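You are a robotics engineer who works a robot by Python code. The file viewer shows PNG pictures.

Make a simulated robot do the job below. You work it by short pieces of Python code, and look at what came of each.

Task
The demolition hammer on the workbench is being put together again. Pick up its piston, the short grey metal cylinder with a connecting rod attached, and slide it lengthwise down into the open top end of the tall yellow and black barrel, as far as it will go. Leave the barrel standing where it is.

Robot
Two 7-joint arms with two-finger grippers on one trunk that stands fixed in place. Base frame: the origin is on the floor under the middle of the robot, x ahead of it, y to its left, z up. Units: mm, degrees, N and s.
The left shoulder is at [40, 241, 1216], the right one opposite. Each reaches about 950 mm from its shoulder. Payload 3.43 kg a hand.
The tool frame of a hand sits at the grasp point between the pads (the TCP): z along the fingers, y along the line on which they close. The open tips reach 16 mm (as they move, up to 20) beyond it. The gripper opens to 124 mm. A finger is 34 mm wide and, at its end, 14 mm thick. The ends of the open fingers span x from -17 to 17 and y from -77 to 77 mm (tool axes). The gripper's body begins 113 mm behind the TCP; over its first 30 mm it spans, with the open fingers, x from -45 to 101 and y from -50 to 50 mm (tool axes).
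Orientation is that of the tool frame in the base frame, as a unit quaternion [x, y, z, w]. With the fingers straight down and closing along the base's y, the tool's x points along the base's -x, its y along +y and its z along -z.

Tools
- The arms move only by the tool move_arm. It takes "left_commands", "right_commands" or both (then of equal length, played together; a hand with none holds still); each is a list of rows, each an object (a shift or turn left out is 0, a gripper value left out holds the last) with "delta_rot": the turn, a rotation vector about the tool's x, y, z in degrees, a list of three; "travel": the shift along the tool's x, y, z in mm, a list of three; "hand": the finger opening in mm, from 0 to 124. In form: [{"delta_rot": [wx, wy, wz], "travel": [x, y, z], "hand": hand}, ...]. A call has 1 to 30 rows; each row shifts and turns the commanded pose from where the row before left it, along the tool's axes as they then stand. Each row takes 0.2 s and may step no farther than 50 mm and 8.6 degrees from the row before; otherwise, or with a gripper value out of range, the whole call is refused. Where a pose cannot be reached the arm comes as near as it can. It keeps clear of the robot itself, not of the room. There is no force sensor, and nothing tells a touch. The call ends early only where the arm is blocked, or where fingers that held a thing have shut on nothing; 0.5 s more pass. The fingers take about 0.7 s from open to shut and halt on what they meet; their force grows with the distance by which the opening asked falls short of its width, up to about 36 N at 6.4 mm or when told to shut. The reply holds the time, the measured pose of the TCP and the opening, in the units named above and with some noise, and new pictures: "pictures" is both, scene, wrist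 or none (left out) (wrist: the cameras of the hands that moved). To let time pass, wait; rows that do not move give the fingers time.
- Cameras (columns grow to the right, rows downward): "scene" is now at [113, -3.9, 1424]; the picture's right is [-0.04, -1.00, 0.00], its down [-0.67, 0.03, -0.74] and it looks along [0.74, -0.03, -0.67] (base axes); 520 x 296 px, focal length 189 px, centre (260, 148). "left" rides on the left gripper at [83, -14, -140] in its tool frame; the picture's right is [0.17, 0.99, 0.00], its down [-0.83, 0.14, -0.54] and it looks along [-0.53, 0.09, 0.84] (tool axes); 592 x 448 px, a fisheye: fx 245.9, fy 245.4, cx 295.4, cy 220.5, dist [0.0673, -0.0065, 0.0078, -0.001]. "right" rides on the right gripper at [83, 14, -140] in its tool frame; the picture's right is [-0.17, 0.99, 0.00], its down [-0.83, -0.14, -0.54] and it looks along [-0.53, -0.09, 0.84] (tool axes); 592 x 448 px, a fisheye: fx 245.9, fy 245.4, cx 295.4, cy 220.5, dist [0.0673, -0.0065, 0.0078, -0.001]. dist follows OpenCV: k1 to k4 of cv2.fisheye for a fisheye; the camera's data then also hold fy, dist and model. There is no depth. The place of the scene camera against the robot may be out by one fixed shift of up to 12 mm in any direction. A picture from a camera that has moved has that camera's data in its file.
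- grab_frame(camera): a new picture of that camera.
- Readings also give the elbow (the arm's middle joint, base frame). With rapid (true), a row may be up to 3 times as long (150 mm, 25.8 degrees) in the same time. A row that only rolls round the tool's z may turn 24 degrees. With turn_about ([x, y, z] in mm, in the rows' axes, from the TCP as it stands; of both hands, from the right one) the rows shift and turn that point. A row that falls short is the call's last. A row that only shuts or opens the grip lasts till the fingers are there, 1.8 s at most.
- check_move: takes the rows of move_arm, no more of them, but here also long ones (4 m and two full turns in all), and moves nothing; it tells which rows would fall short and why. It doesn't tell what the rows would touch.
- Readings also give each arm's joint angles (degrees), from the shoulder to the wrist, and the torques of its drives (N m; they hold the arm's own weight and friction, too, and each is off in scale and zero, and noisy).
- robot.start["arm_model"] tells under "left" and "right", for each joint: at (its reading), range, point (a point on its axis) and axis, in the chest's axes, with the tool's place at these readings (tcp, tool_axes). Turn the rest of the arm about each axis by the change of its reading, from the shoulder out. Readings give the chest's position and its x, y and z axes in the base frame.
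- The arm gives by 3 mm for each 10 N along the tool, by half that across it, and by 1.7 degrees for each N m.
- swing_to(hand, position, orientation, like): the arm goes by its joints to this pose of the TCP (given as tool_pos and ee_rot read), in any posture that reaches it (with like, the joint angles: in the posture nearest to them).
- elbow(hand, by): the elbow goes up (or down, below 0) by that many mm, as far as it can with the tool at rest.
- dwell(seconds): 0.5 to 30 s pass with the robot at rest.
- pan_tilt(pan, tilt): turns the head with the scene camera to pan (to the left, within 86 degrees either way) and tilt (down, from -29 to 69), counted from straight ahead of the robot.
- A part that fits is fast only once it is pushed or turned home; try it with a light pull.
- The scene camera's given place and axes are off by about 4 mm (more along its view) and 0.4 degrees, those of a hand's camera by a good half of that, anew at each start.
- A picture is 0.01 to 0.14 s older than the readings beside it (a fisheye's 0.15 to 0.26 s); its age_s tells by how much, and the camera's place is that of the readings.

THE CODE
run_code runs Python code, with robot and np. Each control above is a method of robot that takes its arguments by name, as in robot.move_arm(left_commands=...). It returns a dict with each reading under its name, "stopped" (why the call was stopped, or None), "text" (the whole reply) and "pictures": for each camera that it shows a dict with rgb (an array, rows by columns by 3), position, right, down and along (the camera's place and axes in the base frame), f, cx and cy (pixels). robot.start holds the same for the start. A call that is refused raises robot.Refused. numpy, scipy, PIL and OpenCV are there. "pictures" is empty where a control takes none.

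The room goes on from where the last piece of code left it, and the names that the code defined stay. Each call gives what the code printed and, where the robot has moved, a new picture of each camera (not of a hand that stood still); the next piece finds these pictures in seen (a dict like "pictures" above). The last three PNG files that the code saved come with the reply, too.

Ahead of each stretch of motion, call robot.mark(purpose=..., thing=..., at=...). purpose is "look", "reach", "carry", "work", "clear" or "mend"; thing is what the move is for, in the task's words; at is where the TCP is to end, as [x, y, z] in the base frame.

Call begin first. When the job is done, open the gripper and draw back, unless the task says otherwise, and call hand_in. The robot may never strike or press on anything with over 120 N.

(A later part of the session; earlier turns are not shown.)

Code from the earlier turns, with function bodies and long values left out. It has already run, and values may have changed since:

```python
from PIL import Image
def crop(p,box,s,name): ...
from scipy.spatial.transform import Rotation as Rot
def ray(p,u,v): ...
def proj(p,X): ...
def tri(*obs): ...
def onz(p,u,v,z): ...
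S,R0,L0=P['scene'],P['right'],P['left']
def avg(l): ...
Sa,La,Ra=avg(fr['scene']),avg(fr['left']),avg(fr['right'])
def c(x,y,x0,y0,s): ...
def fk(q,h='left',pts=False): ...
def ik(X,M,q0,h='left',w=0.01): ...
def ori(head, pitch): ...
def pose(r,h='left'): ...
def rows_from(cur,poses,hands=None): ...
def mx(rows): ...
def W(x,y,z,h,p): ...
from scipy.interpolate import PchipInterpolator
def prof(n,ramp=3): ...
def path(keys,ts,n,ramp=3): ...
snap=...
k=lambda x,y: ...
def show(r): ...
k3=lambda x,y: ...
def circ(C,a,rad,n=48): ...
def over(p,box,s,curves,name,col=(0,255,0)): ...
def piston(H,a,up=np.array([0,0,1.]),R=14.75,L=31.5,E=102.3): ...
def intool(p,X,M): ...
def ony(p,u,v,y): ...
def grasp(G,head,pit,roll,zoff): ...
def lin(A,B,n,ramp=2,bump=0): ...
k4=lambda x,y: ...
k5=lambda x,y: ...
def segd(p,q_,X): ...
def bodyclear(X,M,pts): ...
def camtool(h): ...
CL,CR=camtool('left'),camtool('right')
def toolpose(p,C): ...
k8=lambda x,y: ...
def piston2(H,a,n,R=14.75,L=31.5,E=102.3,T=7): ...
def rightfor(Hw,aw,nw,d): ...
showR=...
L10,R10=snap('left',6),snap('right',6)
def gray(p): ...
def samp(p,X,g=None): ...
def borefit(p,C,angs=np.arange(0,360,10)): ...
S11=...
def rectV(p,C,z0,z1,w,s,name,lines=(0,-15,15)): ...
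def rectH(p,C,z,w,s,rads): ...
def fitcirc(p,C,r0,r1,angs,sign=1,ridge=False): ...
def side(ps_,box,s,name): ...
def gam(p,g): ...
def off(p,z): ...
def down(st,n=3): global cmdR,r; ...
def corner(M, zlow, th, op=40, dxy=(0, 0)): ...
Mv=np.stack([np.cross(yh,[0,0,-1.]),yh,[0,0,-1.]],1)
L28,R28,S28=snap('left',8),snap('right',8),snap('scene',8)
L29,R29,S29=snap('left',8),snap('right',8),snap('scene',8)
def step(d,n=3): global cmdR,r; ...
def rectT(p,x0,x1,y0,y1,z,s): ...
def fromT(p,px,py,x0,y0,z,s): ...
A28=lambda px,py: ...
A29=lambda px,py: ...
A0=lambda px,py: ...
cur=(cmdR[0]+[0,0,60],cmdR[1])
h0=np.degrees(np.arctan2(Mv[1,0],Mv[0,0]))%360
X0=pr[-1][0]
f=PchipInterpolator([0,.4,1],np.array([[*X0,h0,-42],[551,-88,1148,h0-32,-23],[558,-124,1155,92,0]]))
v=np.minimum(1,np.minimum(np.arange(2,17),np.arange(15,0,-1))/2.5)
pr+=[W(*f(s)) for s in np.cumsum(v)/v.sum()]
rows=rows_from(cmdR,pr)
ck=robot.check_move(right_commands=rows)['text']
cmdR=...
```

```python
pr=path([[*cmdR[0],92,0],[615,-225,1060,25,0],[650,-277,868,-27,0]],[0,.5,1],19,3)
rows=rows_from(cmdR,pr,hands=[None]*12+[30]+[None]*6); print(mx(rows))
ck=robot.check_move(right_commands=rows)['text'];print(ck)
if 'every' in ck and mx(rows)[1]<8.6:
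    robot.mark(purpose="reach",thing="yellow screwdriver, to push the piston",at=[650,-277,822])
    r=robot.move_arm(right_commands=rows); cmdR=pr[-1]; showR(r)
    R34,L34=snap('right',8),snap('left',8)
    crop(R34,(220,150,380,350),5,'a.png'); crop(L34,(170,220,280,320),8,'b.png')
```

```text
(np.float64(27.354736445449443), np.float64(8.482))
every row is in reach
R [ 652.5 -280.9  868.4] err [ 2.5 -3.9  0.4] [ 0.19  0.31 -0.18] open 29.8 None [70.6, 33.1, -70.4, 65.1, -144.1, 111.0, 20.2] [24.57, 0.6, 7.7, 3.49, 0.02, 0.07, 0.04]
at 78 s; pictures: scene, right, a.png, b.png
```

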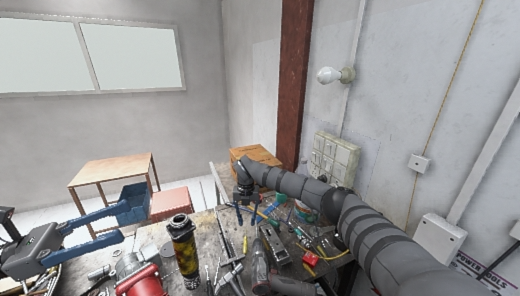

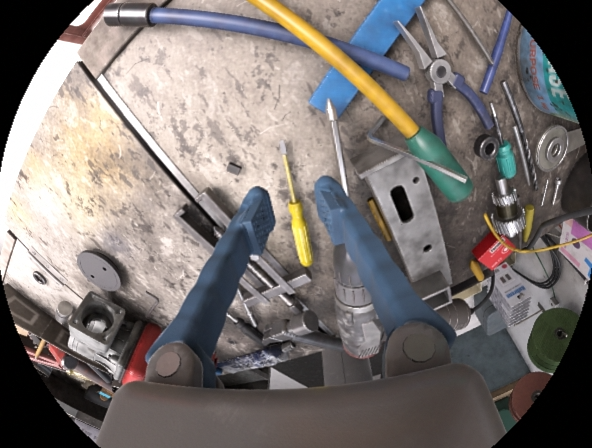

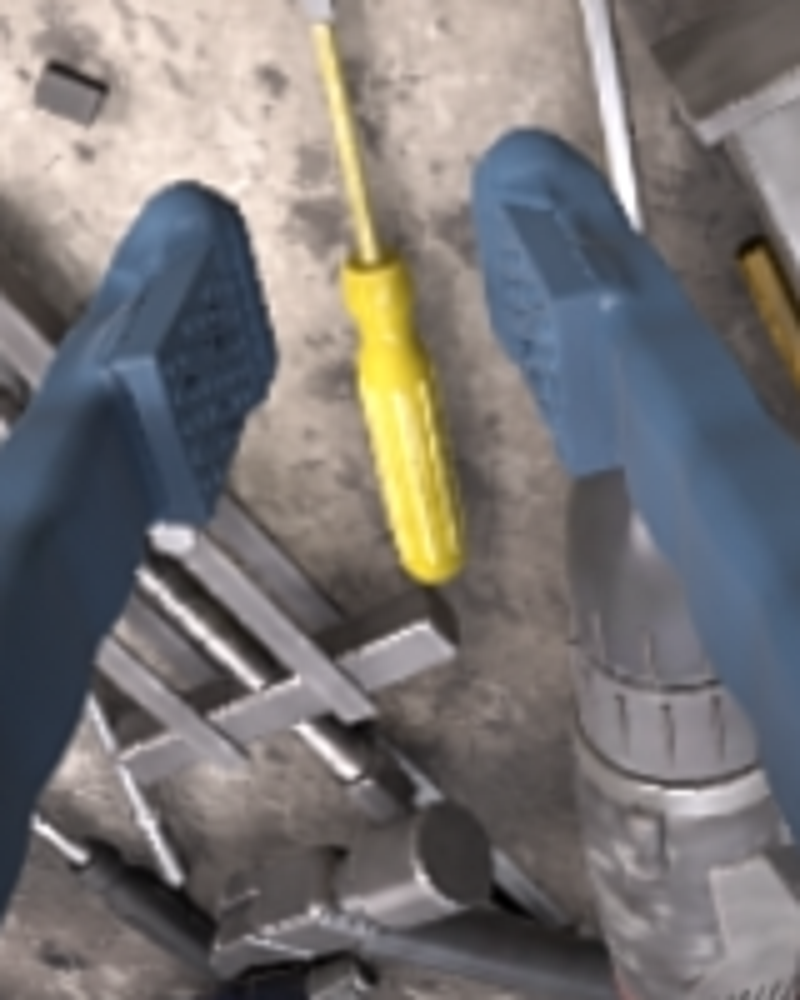

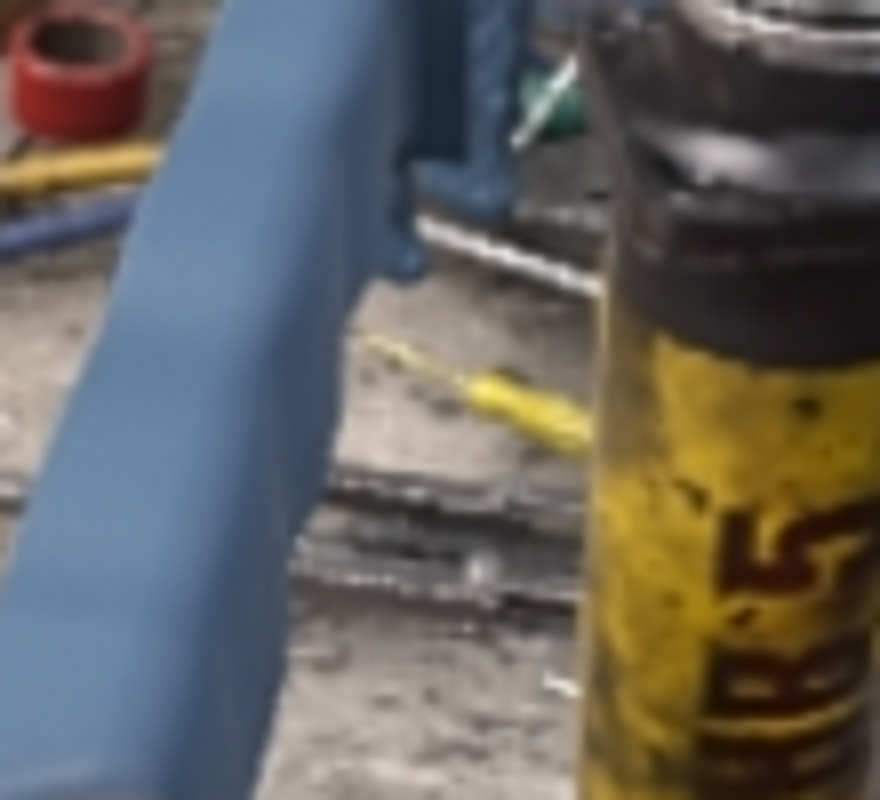

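```python
k34=lambda x,y:(R34,*c(x,y,220,150,5))
print('collar',tri(A28(574,585),A29(517,342),k34(372,264)),tri(k34(372,264),(L34,*c(468,386,170,220,8))))
print('tip',tri(A28(529,678),A29(457,458),k34(322,25)),tri(k34(322,25),(L34,*c(360,337,170,220,8))))
print('nut',tri(A28(634,708),A29(592,496),k34(70,100)))
print('spot',tri(A29(512,425),k34(272,80)),tri(A29(483,293),k34(456,318)))
Xr,Mr=toolpose(R34,CR); print(Xr)
for z in (803,807):
    print(z,[(Mr.T@(onz(*k34(*q),z)-Xr)).round(1).tolist() for q in [(322,25),(372,264),(435,572),(343,290),(412,280),(368,470),(453,455)]])
crop(R34,(255,130,325,225),10,'a.png')
q_=dict(CR); q_['rgb']=R34['rgb']
over(q_,(230,160,360,270),8,[np.array([[17,s*14.9,z] for z in (-33,19)]+[[-17,s*14.9,z] for z in (19,-33)]) for s in (1,-1)]+[circ([10,s*21.9,12.5],[1,0,0],7) for s in (1,-1)],'b.png')
```

```text
collar (array([ 633.2, -266.3,  809.4]), [2.1, 1.3, 2.2]) (array([ 633.1, -263.1,  805.1]), [0.4, 0.4])
tip (array([ 673.8, -286.9,  807.5]), [1.9, 1.9, 2.7]) (array([ 673.5, -284.1,  803.1]), [1.0, 1.0])
nut (array([ 689. , -243.1,  804.8]), [1.9, 2.2, 3.5])
spot (array([ 669. , -271.5,  798.9]), [2.7, 2.7]) (array([ 615.4, -273.2,  811.8]), [2.7, 2.7])
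[ 651.73714686 -279.68291837  867.30071868]
803 [[22.5, -6.8, 64.1], [-25.1, -6.3, 64.5], [-105.1, -5.7, 65.1], [-29.7, -12.7, 64.5], [-29.7, 0.6, 64.5], [-73.6, -15.5, 64.8], [-72.6, 2.7, 64.9]]
807 [[23.7, -6.4, 60.1], [-22.9, -5.9, 60.5], [-101.3, -5.2, 61.1], [-27.5, -12.2, 60.5], [-27.5, 0.8, 60.5], [-70.6, -15.0, 60.8], [-69.6, 3.0, 60.8]]
at 78 s; pictures: a.png, b.png
```

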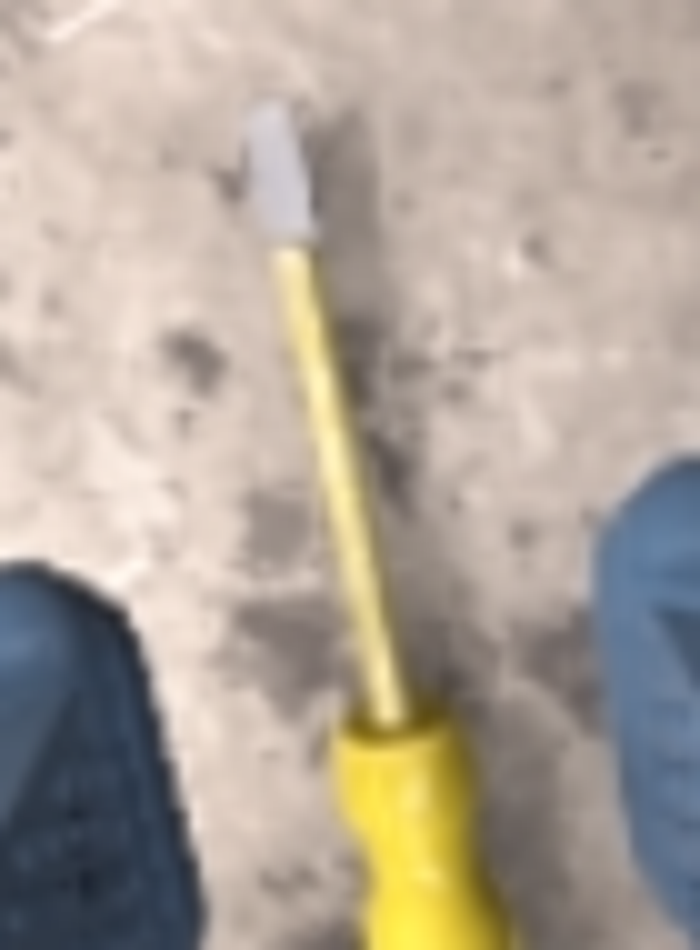

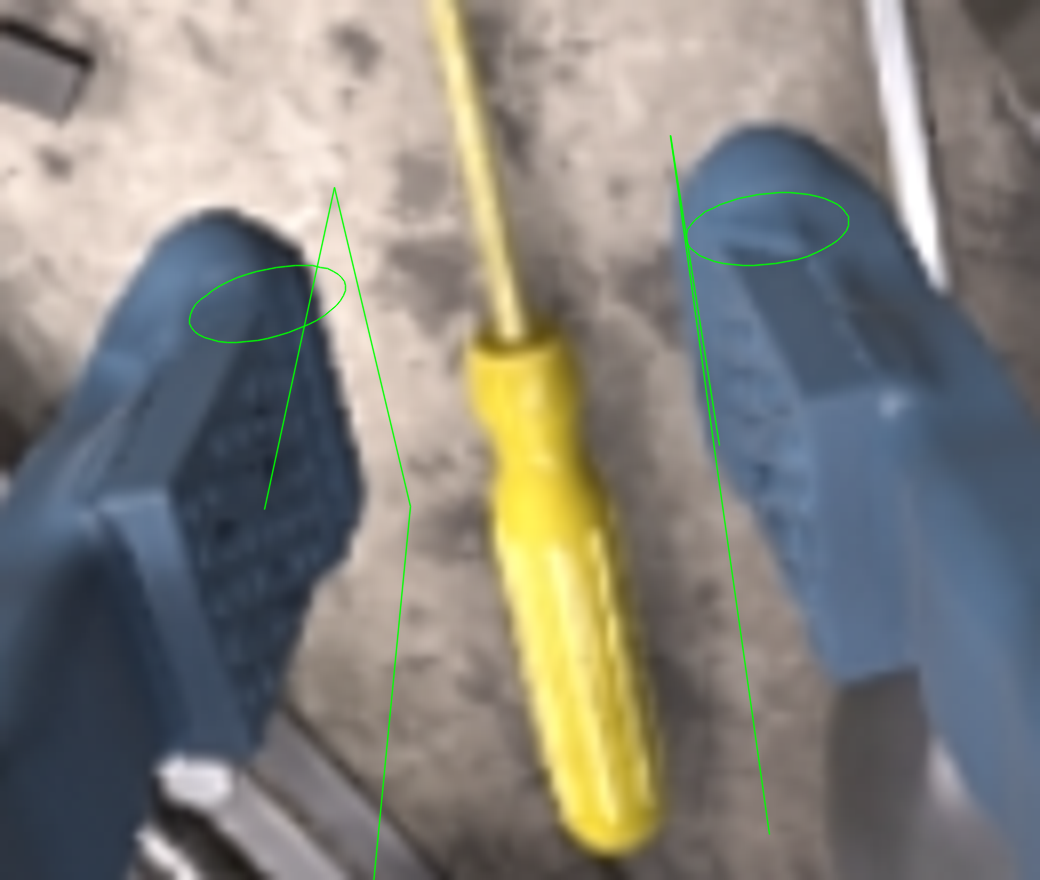

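```python
tgt=(cmdR[0]+cmdR[1]@np.array([2,-4,48.5]),Rot.from_rotvec([0,0,np.radians(.5)]).as_matrix()@cmdR[1])
pr=lin(cmdR,tgt,6,3)
r=robot.move_arm(right_commands=rows_from(cmdR,pr,hands=[18]+[None]*5)); cmdR=pr[-1]; showR(r)
R35,L35=snap('right',8),snap('left',8)
crop(R35,(240,130,360,330),5,'a.png'); crop(L35,(190,230,260,300),10,'b.png')
```

```text
R [ 654.3 -277.6  819.3] err [ 0.7 -3.3 -0.2] [-0.06  0.25 -0.1 ] open 18.1 None [66.6, 30.8, -69.9, 61.0, -144.2, 105.1, 20.8] [24.67, 1.44, 7.31, 3.8, 0.01, -0.1, 0.12]
at 80 s; pictures: scene, right, a.png, b.png
```

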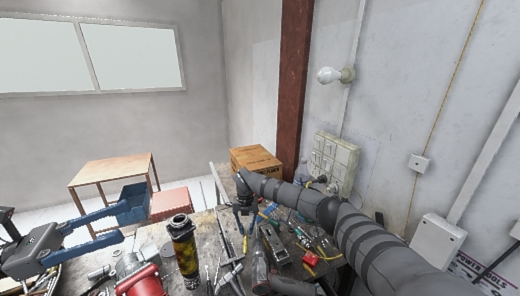

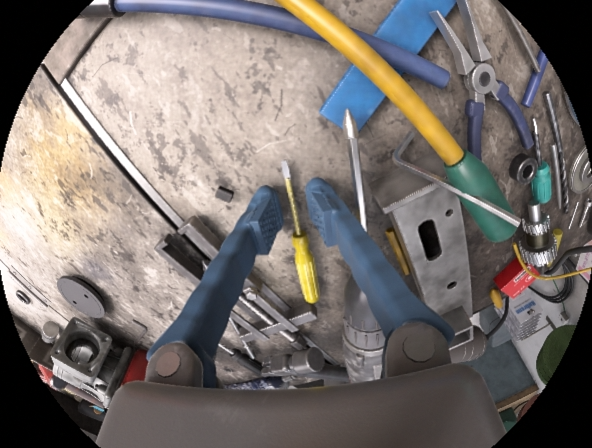

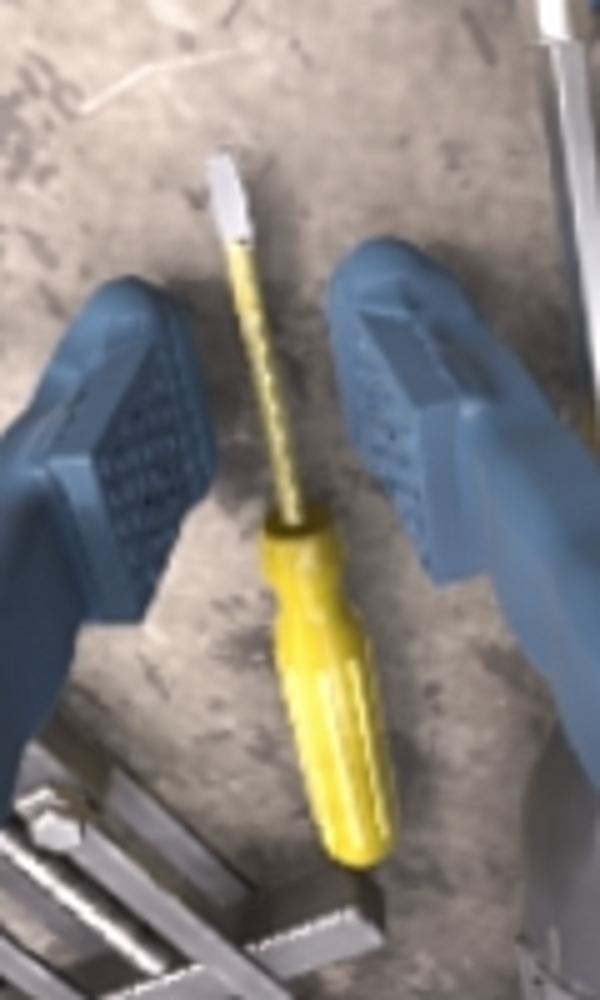

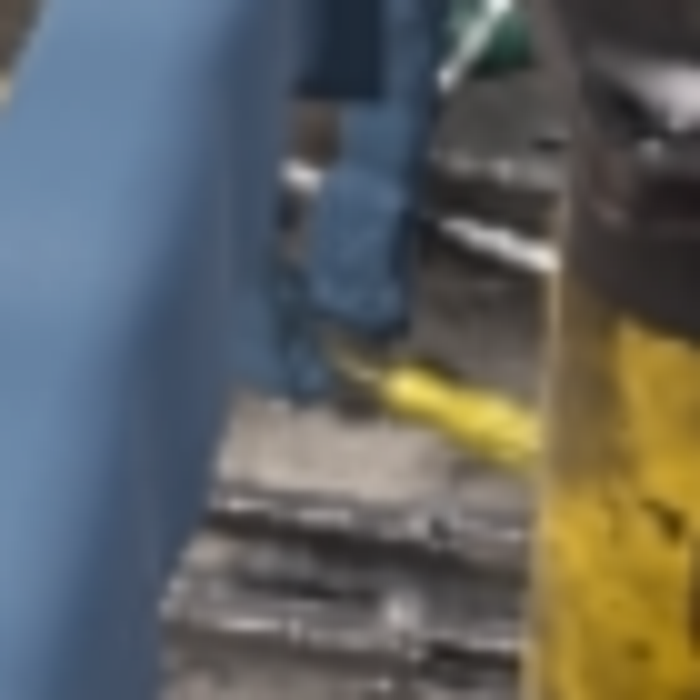

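```python
k35=lambda x,y:(R35,*c(x,y,240,130,5))
print(tri(k34(372,264),k35(294,522)),tri(k34(435,585),k35(362,868)),tri(k34(322,25),k35(238,243)),toolpose(R35,CR)[0])
tgt=(cmdR[0]+cmdR[1]@np.array([0,-.7,2]),cmdR[1]); SDpose=tgt
r=robot.move_arm(right_commands=rows_from(cmdR,[tgt]*3,hands=[None,None,0])); cmdR=tgt; showR(r); rSD=r
R36=snap('right',6)
if r['right_opening']>.8:
    robot.mark(purpose="carry",thing="yellow screwdriver, to push the piston",at=(cmdR[0]+[0,0,7]).round().tolist())
    step([0,0,7])
R37=snap('right',6)
side([R35,R36,R37],(255,140,345,320),4.5,'a.png')
```

```text
(array([ 629.3, -261.5,  797.9]), [0.7, 0.7]) (array([ 560.7, -227.8,  808. ]), [0.9, 0.9]) (array([ 673. , -283.2,  797.7]), [0.7, 0.7]) [ 654.99472447 -278.67119767  818.02621064]
R [ 654.5 -276.5  817.8] err [ 0.6 -2.8  0.3] [-0.09  0.14 -0.1 ] open 2.7 None [66.4, 30.5, -69.9, 60.7, -144.2, 104.8, 20.9] [24.57, 0.98, 6.88, 3.6, -0.01, -0.03, 0.08]
R [ 654.8 -276.4  823.4] err [ 0.9 -2.7 -1.1] [-0.09  0.14 -0.1 ] open 2.7 None [67.0, 30.9, -70.1, 61.4, -144.2, 105.5, 20.9] [25.56, 1.66, 6.99, 3.6, 0.13, 0.08, 0.04]
at 82 s; pictures: scene, right, a.png
```

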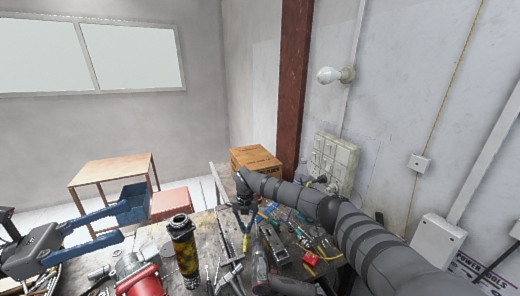

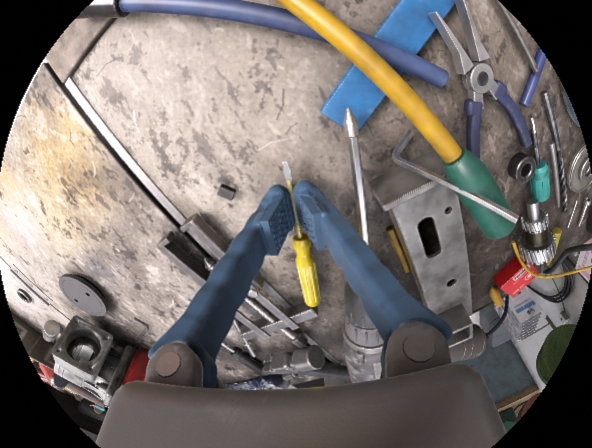

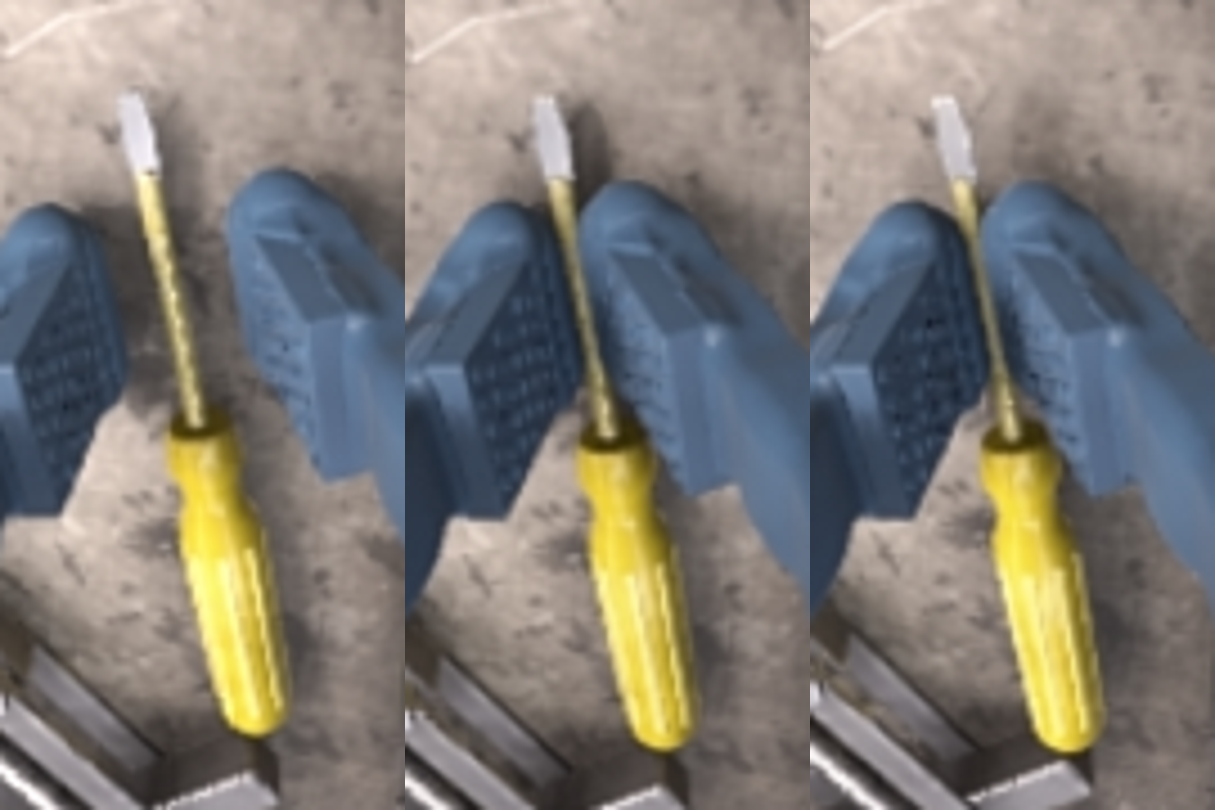

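```python
psi=55; Mp=ori(psi,90); Xp=np.array([544.5,-41,1192])-Mp[:,2]*12
keysSD=[[*cmdR[0],-26.5,0],[650,-270,930,-18,4],[605,-215,1120,25,42],[565,-130,1205,48,74],[*Xp,psi,90]]; tsSD=[0,.2,.56,.82,1]
pr=path(keysSD,tsSD,24,3)
rows=rows_from(cmdR,pr); print(mx(rows)); print([(x+m@np.array([-106,0,12])).round().tolist() for x,m in pr[8:]])
ck=robot.check_move(right_commands=rows_from(cmdR,pr+[(Xp-[0,0,d],Mp) for d in (30,60,90,120)]))['text'];print(ck)
if 'every' in ck and mx(rows)[1]<8.6:
    robot.mark(purpose="carry",thing="yellow screwdriver, to push the piston",at=Xp.round().tolist())
    r=robot.move_arm(right_commands=rows); cmdR=pr[-1]; showR(r); print(r['right_elbow'])
    L38,R38,S38=snap('left',8),snap('right',8),snap('scene',10)
    ims=[]
    for p,C in ((L38,[546.5,-42,0]),(R38,[550,-41,0]),(S38,[548,-36,0])):
        o=rectV(p,C,1030,1235,35,5,'t.png',(0,)); print(o[3]); ims.append(np.array(Image.open('t.png')))
    Image.fromarray(np.hstack(ims)).save('t.png')
```

```text
(np.float64(27.35116569727879), np.float64(8.654952166245634))
[[537.0, -252.0, 979.0], [535.0, -255.0, 995.0], [536.0, -255.0, 1010.0], [538.0, -253.0, 1024.0], [540.0, -247.0, 1036.0], [543.0, -239.0, 1049.0], [546.0, -226.0, 1063.0], [549.0, -209.0, 1077.0], [552.0, -189.0, 1089.0], [553.0, -167.0, 1097.0], [553.0, -144.0, 1100.0], [552.0, -120.0, 1099.0], [550.0, -95.0, 1097.0], [548.0, -68.0, 1093.0], [546.0, -50.0, 1089.0], [544.0, -41.0, 1086.0]]
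every row is in reach
at 82 s; pictures: scene
```

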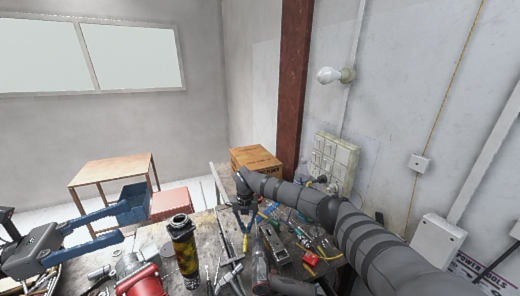

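```python
pr=path(keysSD,tsSD,26,3)
rows=rows_from(cmdR,pr); print(mx(rows))
def three(z0=1030,z1=1235,s=5):
    global Ln,Rn,Sn
    Ln,Rn,Sn=snap('left',8),snap('right',8),snap('scene',10)
    ims=[]
    for p,C in ((Ln,[546.5,-42,0]),(Rn,[550,-41,0]),(Sn,[548,-36,0])):
        o=rectV(p,C,z0,z1,35,s,'t.png',(0,)); print(o[3].round(3)); ims.append(np.array(Image.open('t.png')))
    Image.fromarray(np.hstack(ims)).save('t.png')
if mx(rows)[1]<8.6:
    robot.mark(purpose="carry",thing="yellow screwdriver, to push the piston",at=Xp.round().tolist())
    r=robot.move_arm(right_commands=rows); cmdR=pr[-1]; showR(r); print(r['right_elbow'])
    three()
```

```text
(np.float64(25.123401401880283), np.float64(7.931616480894673))
R [ 539.   -53.2 1191.5] err [ 1.4 -2.4 -0.5] [ 0.07 -0.14  0.09] open 2.7 None [41.7, 47.6, -35.6, 128.8, -129.2, 34.5, 2.8] [15.35, 3.68, 7.19, 3.27, 0.03, -1.04, 0.02]
[232.1, -501.2, 1036.3]
[-0.999  0.05   0.   ]
[ 0.86  -0.511  0.   ]
[ 0.03 -1.    0.  ]
at 88 s; pictures: scene, right, t.png
```

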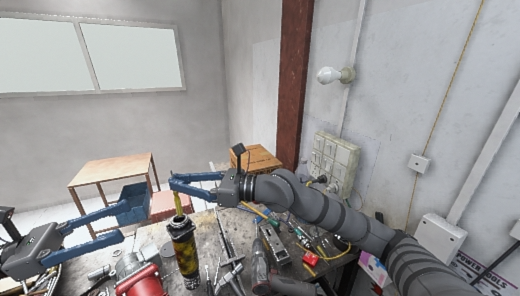

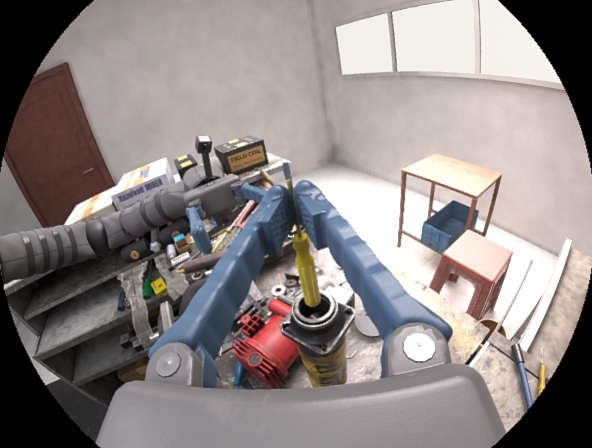

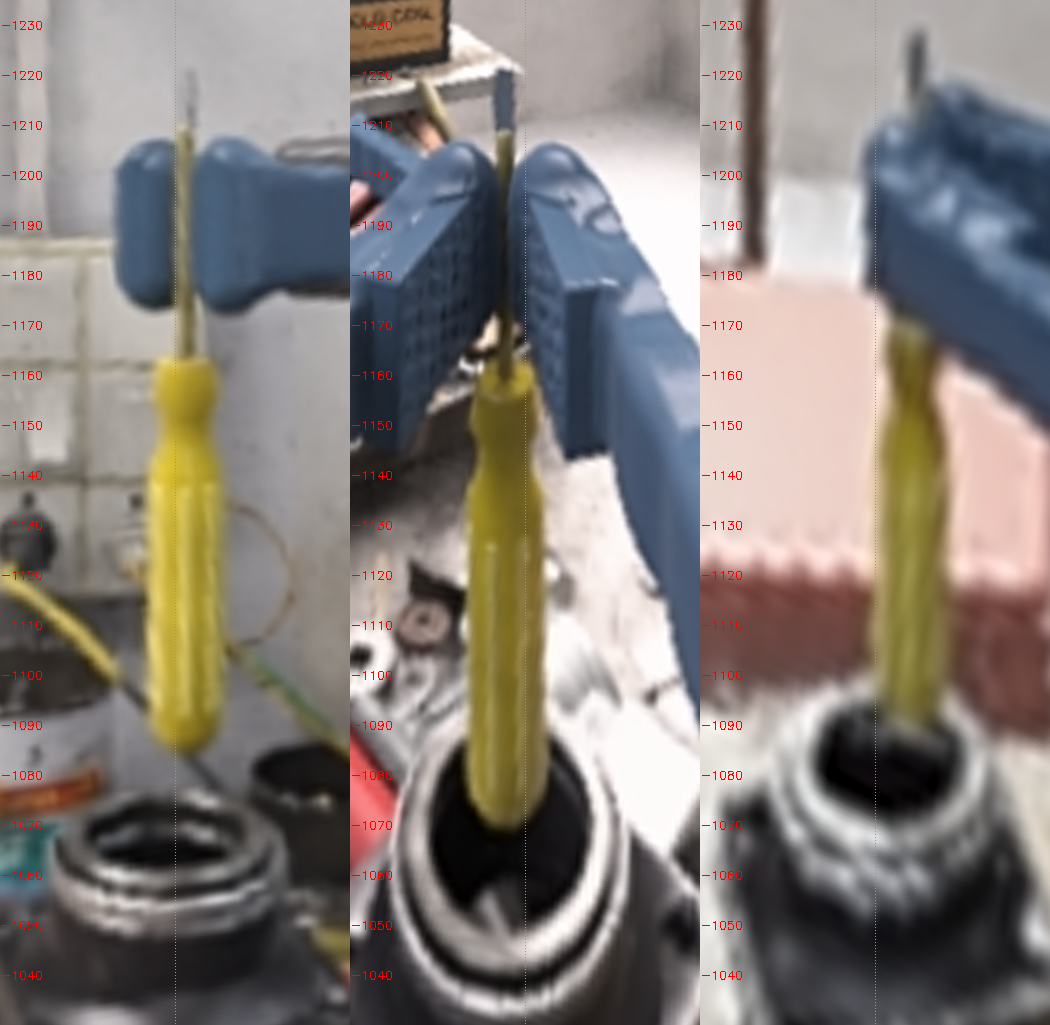

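```python
robot.mark(purpose="work",thing="piston",at=(cmdR[0]+[-.3,2.5,-44]).round().tolist())
pr=[(cmdR[0]+np.array(d),cmdR[1]) for d in ([-.1,1,-3],[-.3,2.2,-9],[-.3,2.5,-16],[-.3,2.5,-22],[-.3,2.5,-27],[-.3,2.5,-31],[-.3,2.5,-34],[-.3,2.5,-37])]
r=robot.move_arm(right_commands=rows_from(cmdR,pr)); cmdR=pr[-1]; showR(r)
if not r['stopped'] and abs(r['right_opening']-2.7)<.4: step([0,0,-7])
three(1020,1200)
```

```text
R [ 539.5  -51.4 1158.1] err [ 2.2 -3.1  3.1] [ 0.26 -0.32 -0.02] open 2.7 None [37.0, 47.4, -36.6, 128.0, -129.4, 30.0, 0.5] [12.13, 4.74, 5.02, 2.77, 0.19, 0.13, 0.05]
R [ 539.3  -52.1 1153.8] err [ 2.  -3.8  5.8] [ 0.49 -0.93  0.12] open 2.7 None [36.2, 47.4, -36.7, 127.9, -129.2, 28.8, 0.0] [8.19, 6.9, 1.47, 0.94, 0.27, 1.83, 0.08]
[-0.999  0.049  0.   ]
[ 0.855 -0.519  0.   ]
[ 0.03 -1.    0.  ]
at 91 s; pictures: scene, right, t.png
```

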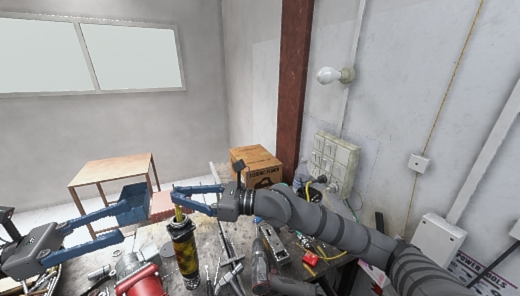

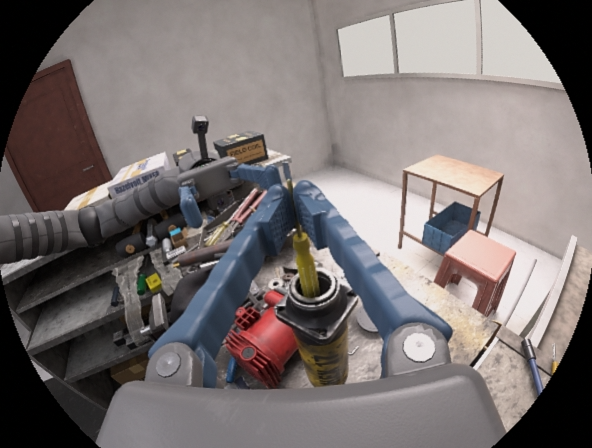

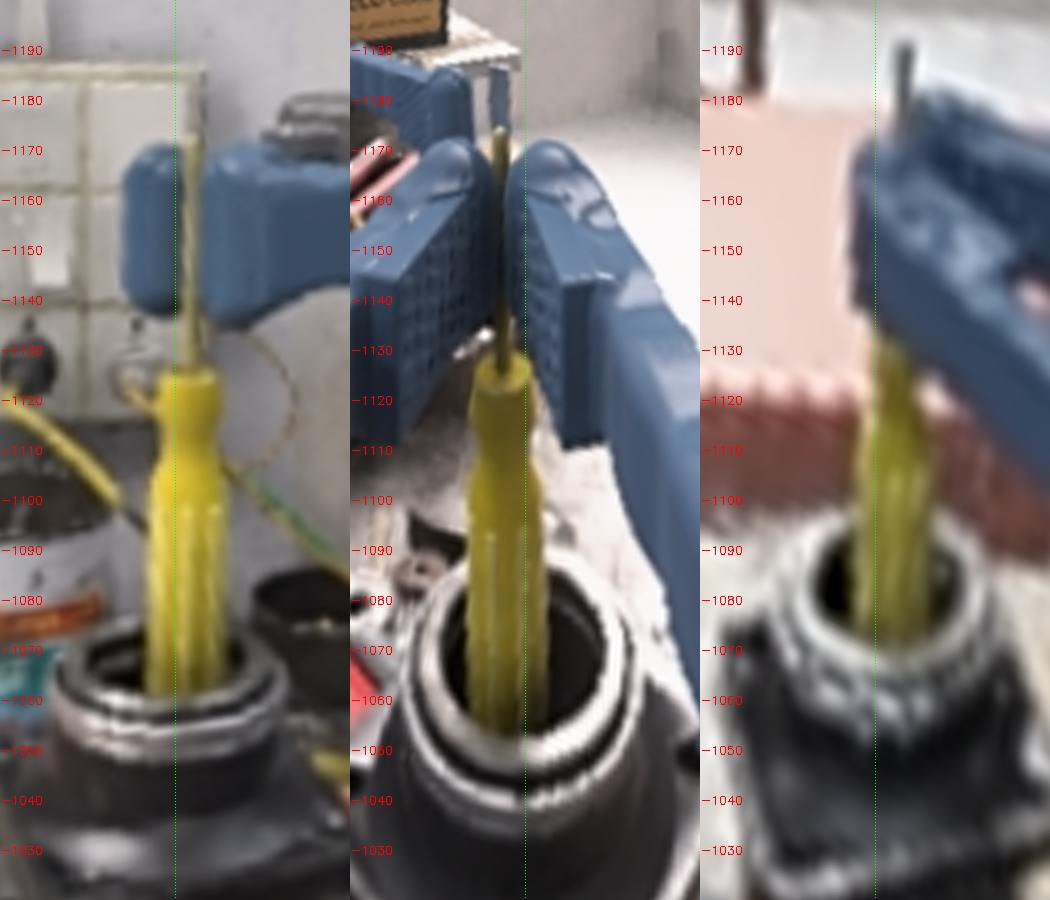

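```python
def sdpos(p):
    im=p['rgb'][232:275,280:330].astype(float); m=np.clip((im[...,0]+im[...,1])/2-1.6*im[...,2],0,None)/(im.sum(2)+30)>.08
    ys,xs=np.nonzero(m); return np.array([xs.mean(),ys.mean()])
s0=sdpos(Rn); print(s0)
robot.mark(purpose="work",thing="piston",at=[539,-52,1095])
for i in range(9):
    z0=r['right_tool_pos'][2]; st=min(7,z0-1093)
    if st<2: break
    step([0,0,-st]); s1=sdpos(robot.grab_frame(camera='right')['pictures']['right']); print((s1-s0).round(1))
    if r['stopped'] or r['right_joint torques'][0]<4 or r['right_tool_pos'][2]-cmdR[0][2]>9.5 or np.abs(s1-s0).max()>2.2: break
three(1020,1180)
```

```text
[23.39122486 23.51371115]
R [ 539.4  -49.8 1148.9] err [ 2.1 -1.5  7.9] [ 0.45 -0.86  0.09] open 2.7 None [35.5, 47.3, -37.0, 127.6, -129.0, 27.9, -0.6] [8.12, 6.21, 1.48, 0.91, 0.17, 1.78, 0.06]
[0.1 0.4]
R [ 537.8  -49.2 1142.8] err [ 0.5 -0.9  8.8] [ 0.52 -1.01  0.31] open 2.7 None [34.6, 47.4, -37.2, 127.5, -128.9, 26.9, -1.1] [7.4, 6.9, 1.14, 0.77, 0.3, 2.05, 0.07]
[0.  0.7]
R [ 537.7  -50.  1140.3] err [ 0.4 -1.7 13.3] [ 0.75 -1.8   0.09] open 2.7 None [34.0, 47.4, -37.3, 127.3, -128.5, 25.5, -1.8] [1.83, 8.76, -3.42, -1.31, 0.48, 4.21, 0.17]
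[0.6 1.7]
[-0.999  0.05   0.   ]
[ 0.847 -0.532  0.   ]
[ 0.03 -1.    0.  ]
at 94 s; pictures: scene, right, t.png
```

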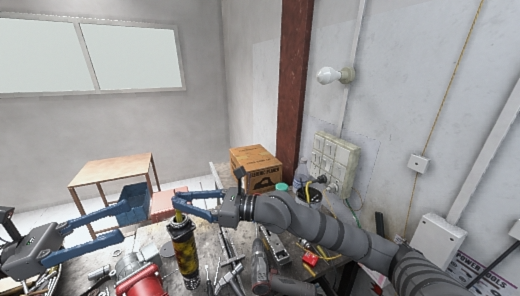

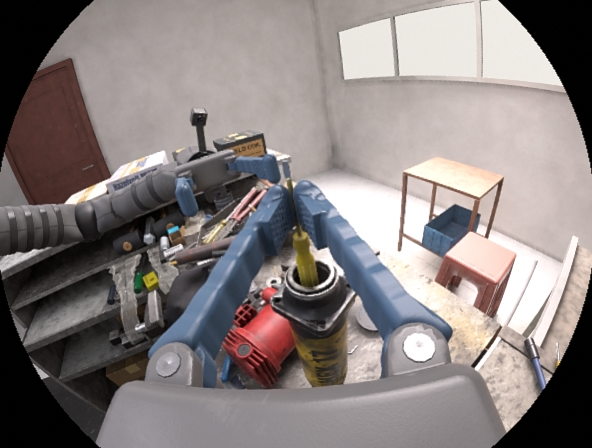

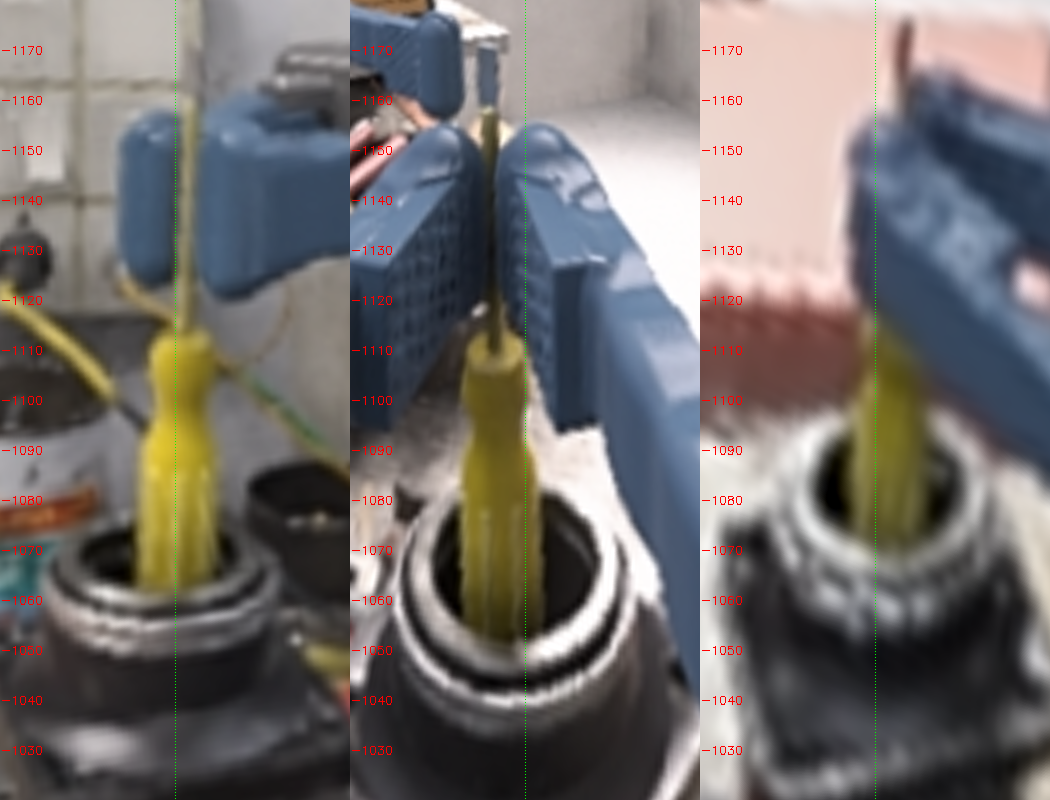

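```python
La_,Ra_=Ln,Rn
robot.mark(purpose="work",thing="piston",at=[538,-50,1140])
step([0,0,-4]); 
three(1020,1180); print((sdpos(Rn)-s0).round(1))
side([La_,Ln],(245,140,310,240),8,'a.png')
```

```text
R [ 538.3  -50.4 1136.3] err [ 1.  -2.1 13.3] [ 0.75 -1.62  0.02] open 2.7 None [33.8, 47.4, -37.6, 126.9, -128.2, 25.0, -2.2] [1.94, 8.72, -2.96, -1.01, 0.34, 4.24, 0.21]
[-0.999  0.05   0.   ]
[ 0.853 -0.522  0.   ]
[ 0.03 -1.    0.  ]
[-0.2 -0.8]
at 95 s; pictures: scene, right, t.png, a.png
```

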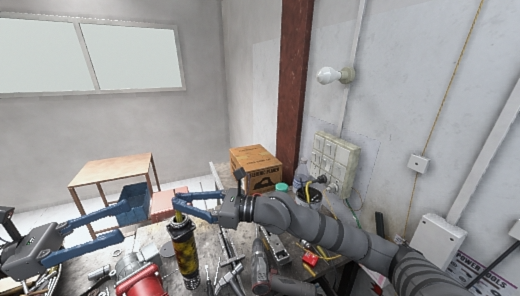

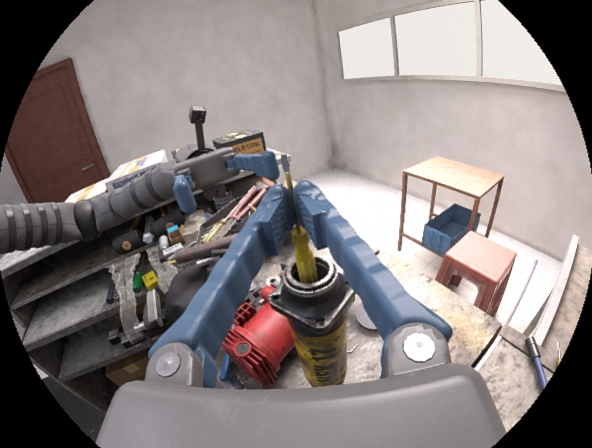

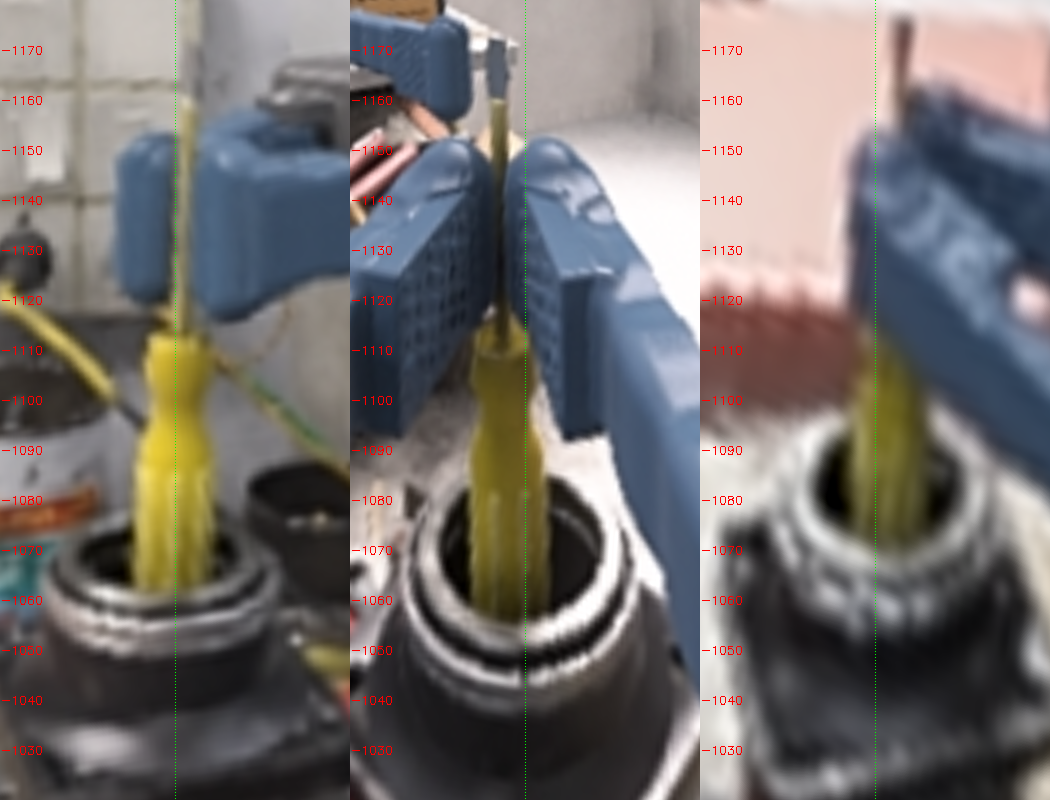

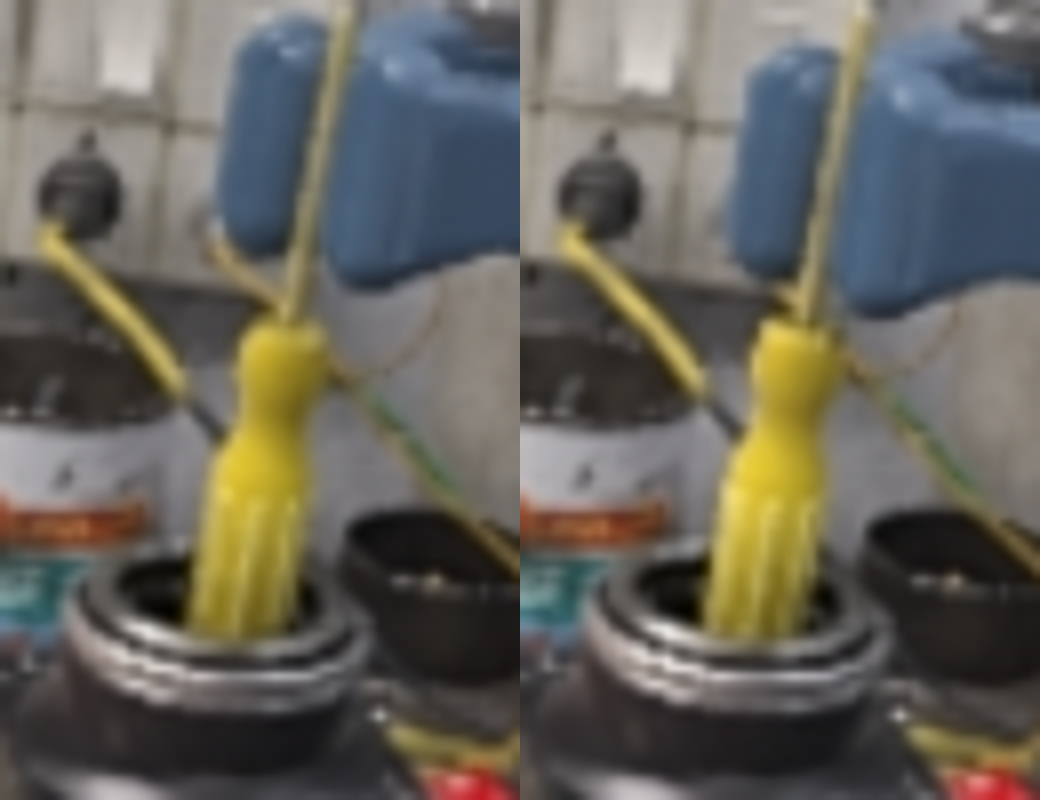

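```python
robot.mark(purpose="clear",thing="piston",at=(cmdR[0]+[0,0,72]).round().tolist())
pr=[(cmdR[0]+np.array([0,0,d]),cmdR[1]) for d in (4,8,12,17,24,34,46,58,67,72)]
r=robot.move_arm(right_commands=rows_from(cmdR,pr)); cmdR=pr[-1]; showR(r)
three()
side([R37,Rn],(255,135,350,330),5,'a.png'); side([S11,Sn],(150,195,220,296),8,'c.png')
```

```text
R [ 539.2  -51.2 1194.7] err [ 1.9 -2.9 -0.3] [-0.14 -0.07  0.09] open 2.7 None [42.0, 46.8, -35.2, 128.9, -129.9, 35.8, 2.8] [16.36, 3.53, 7.57, 3.59, -0.05, -0.9, 0.1]
[-0.999  0.049  0.   ]
[ 0.856 -0.518  0.   ]
[ 0.03 -1.    0.  ]
at 97 s; pictures: scene, right, t.png, a.png, c.png
```

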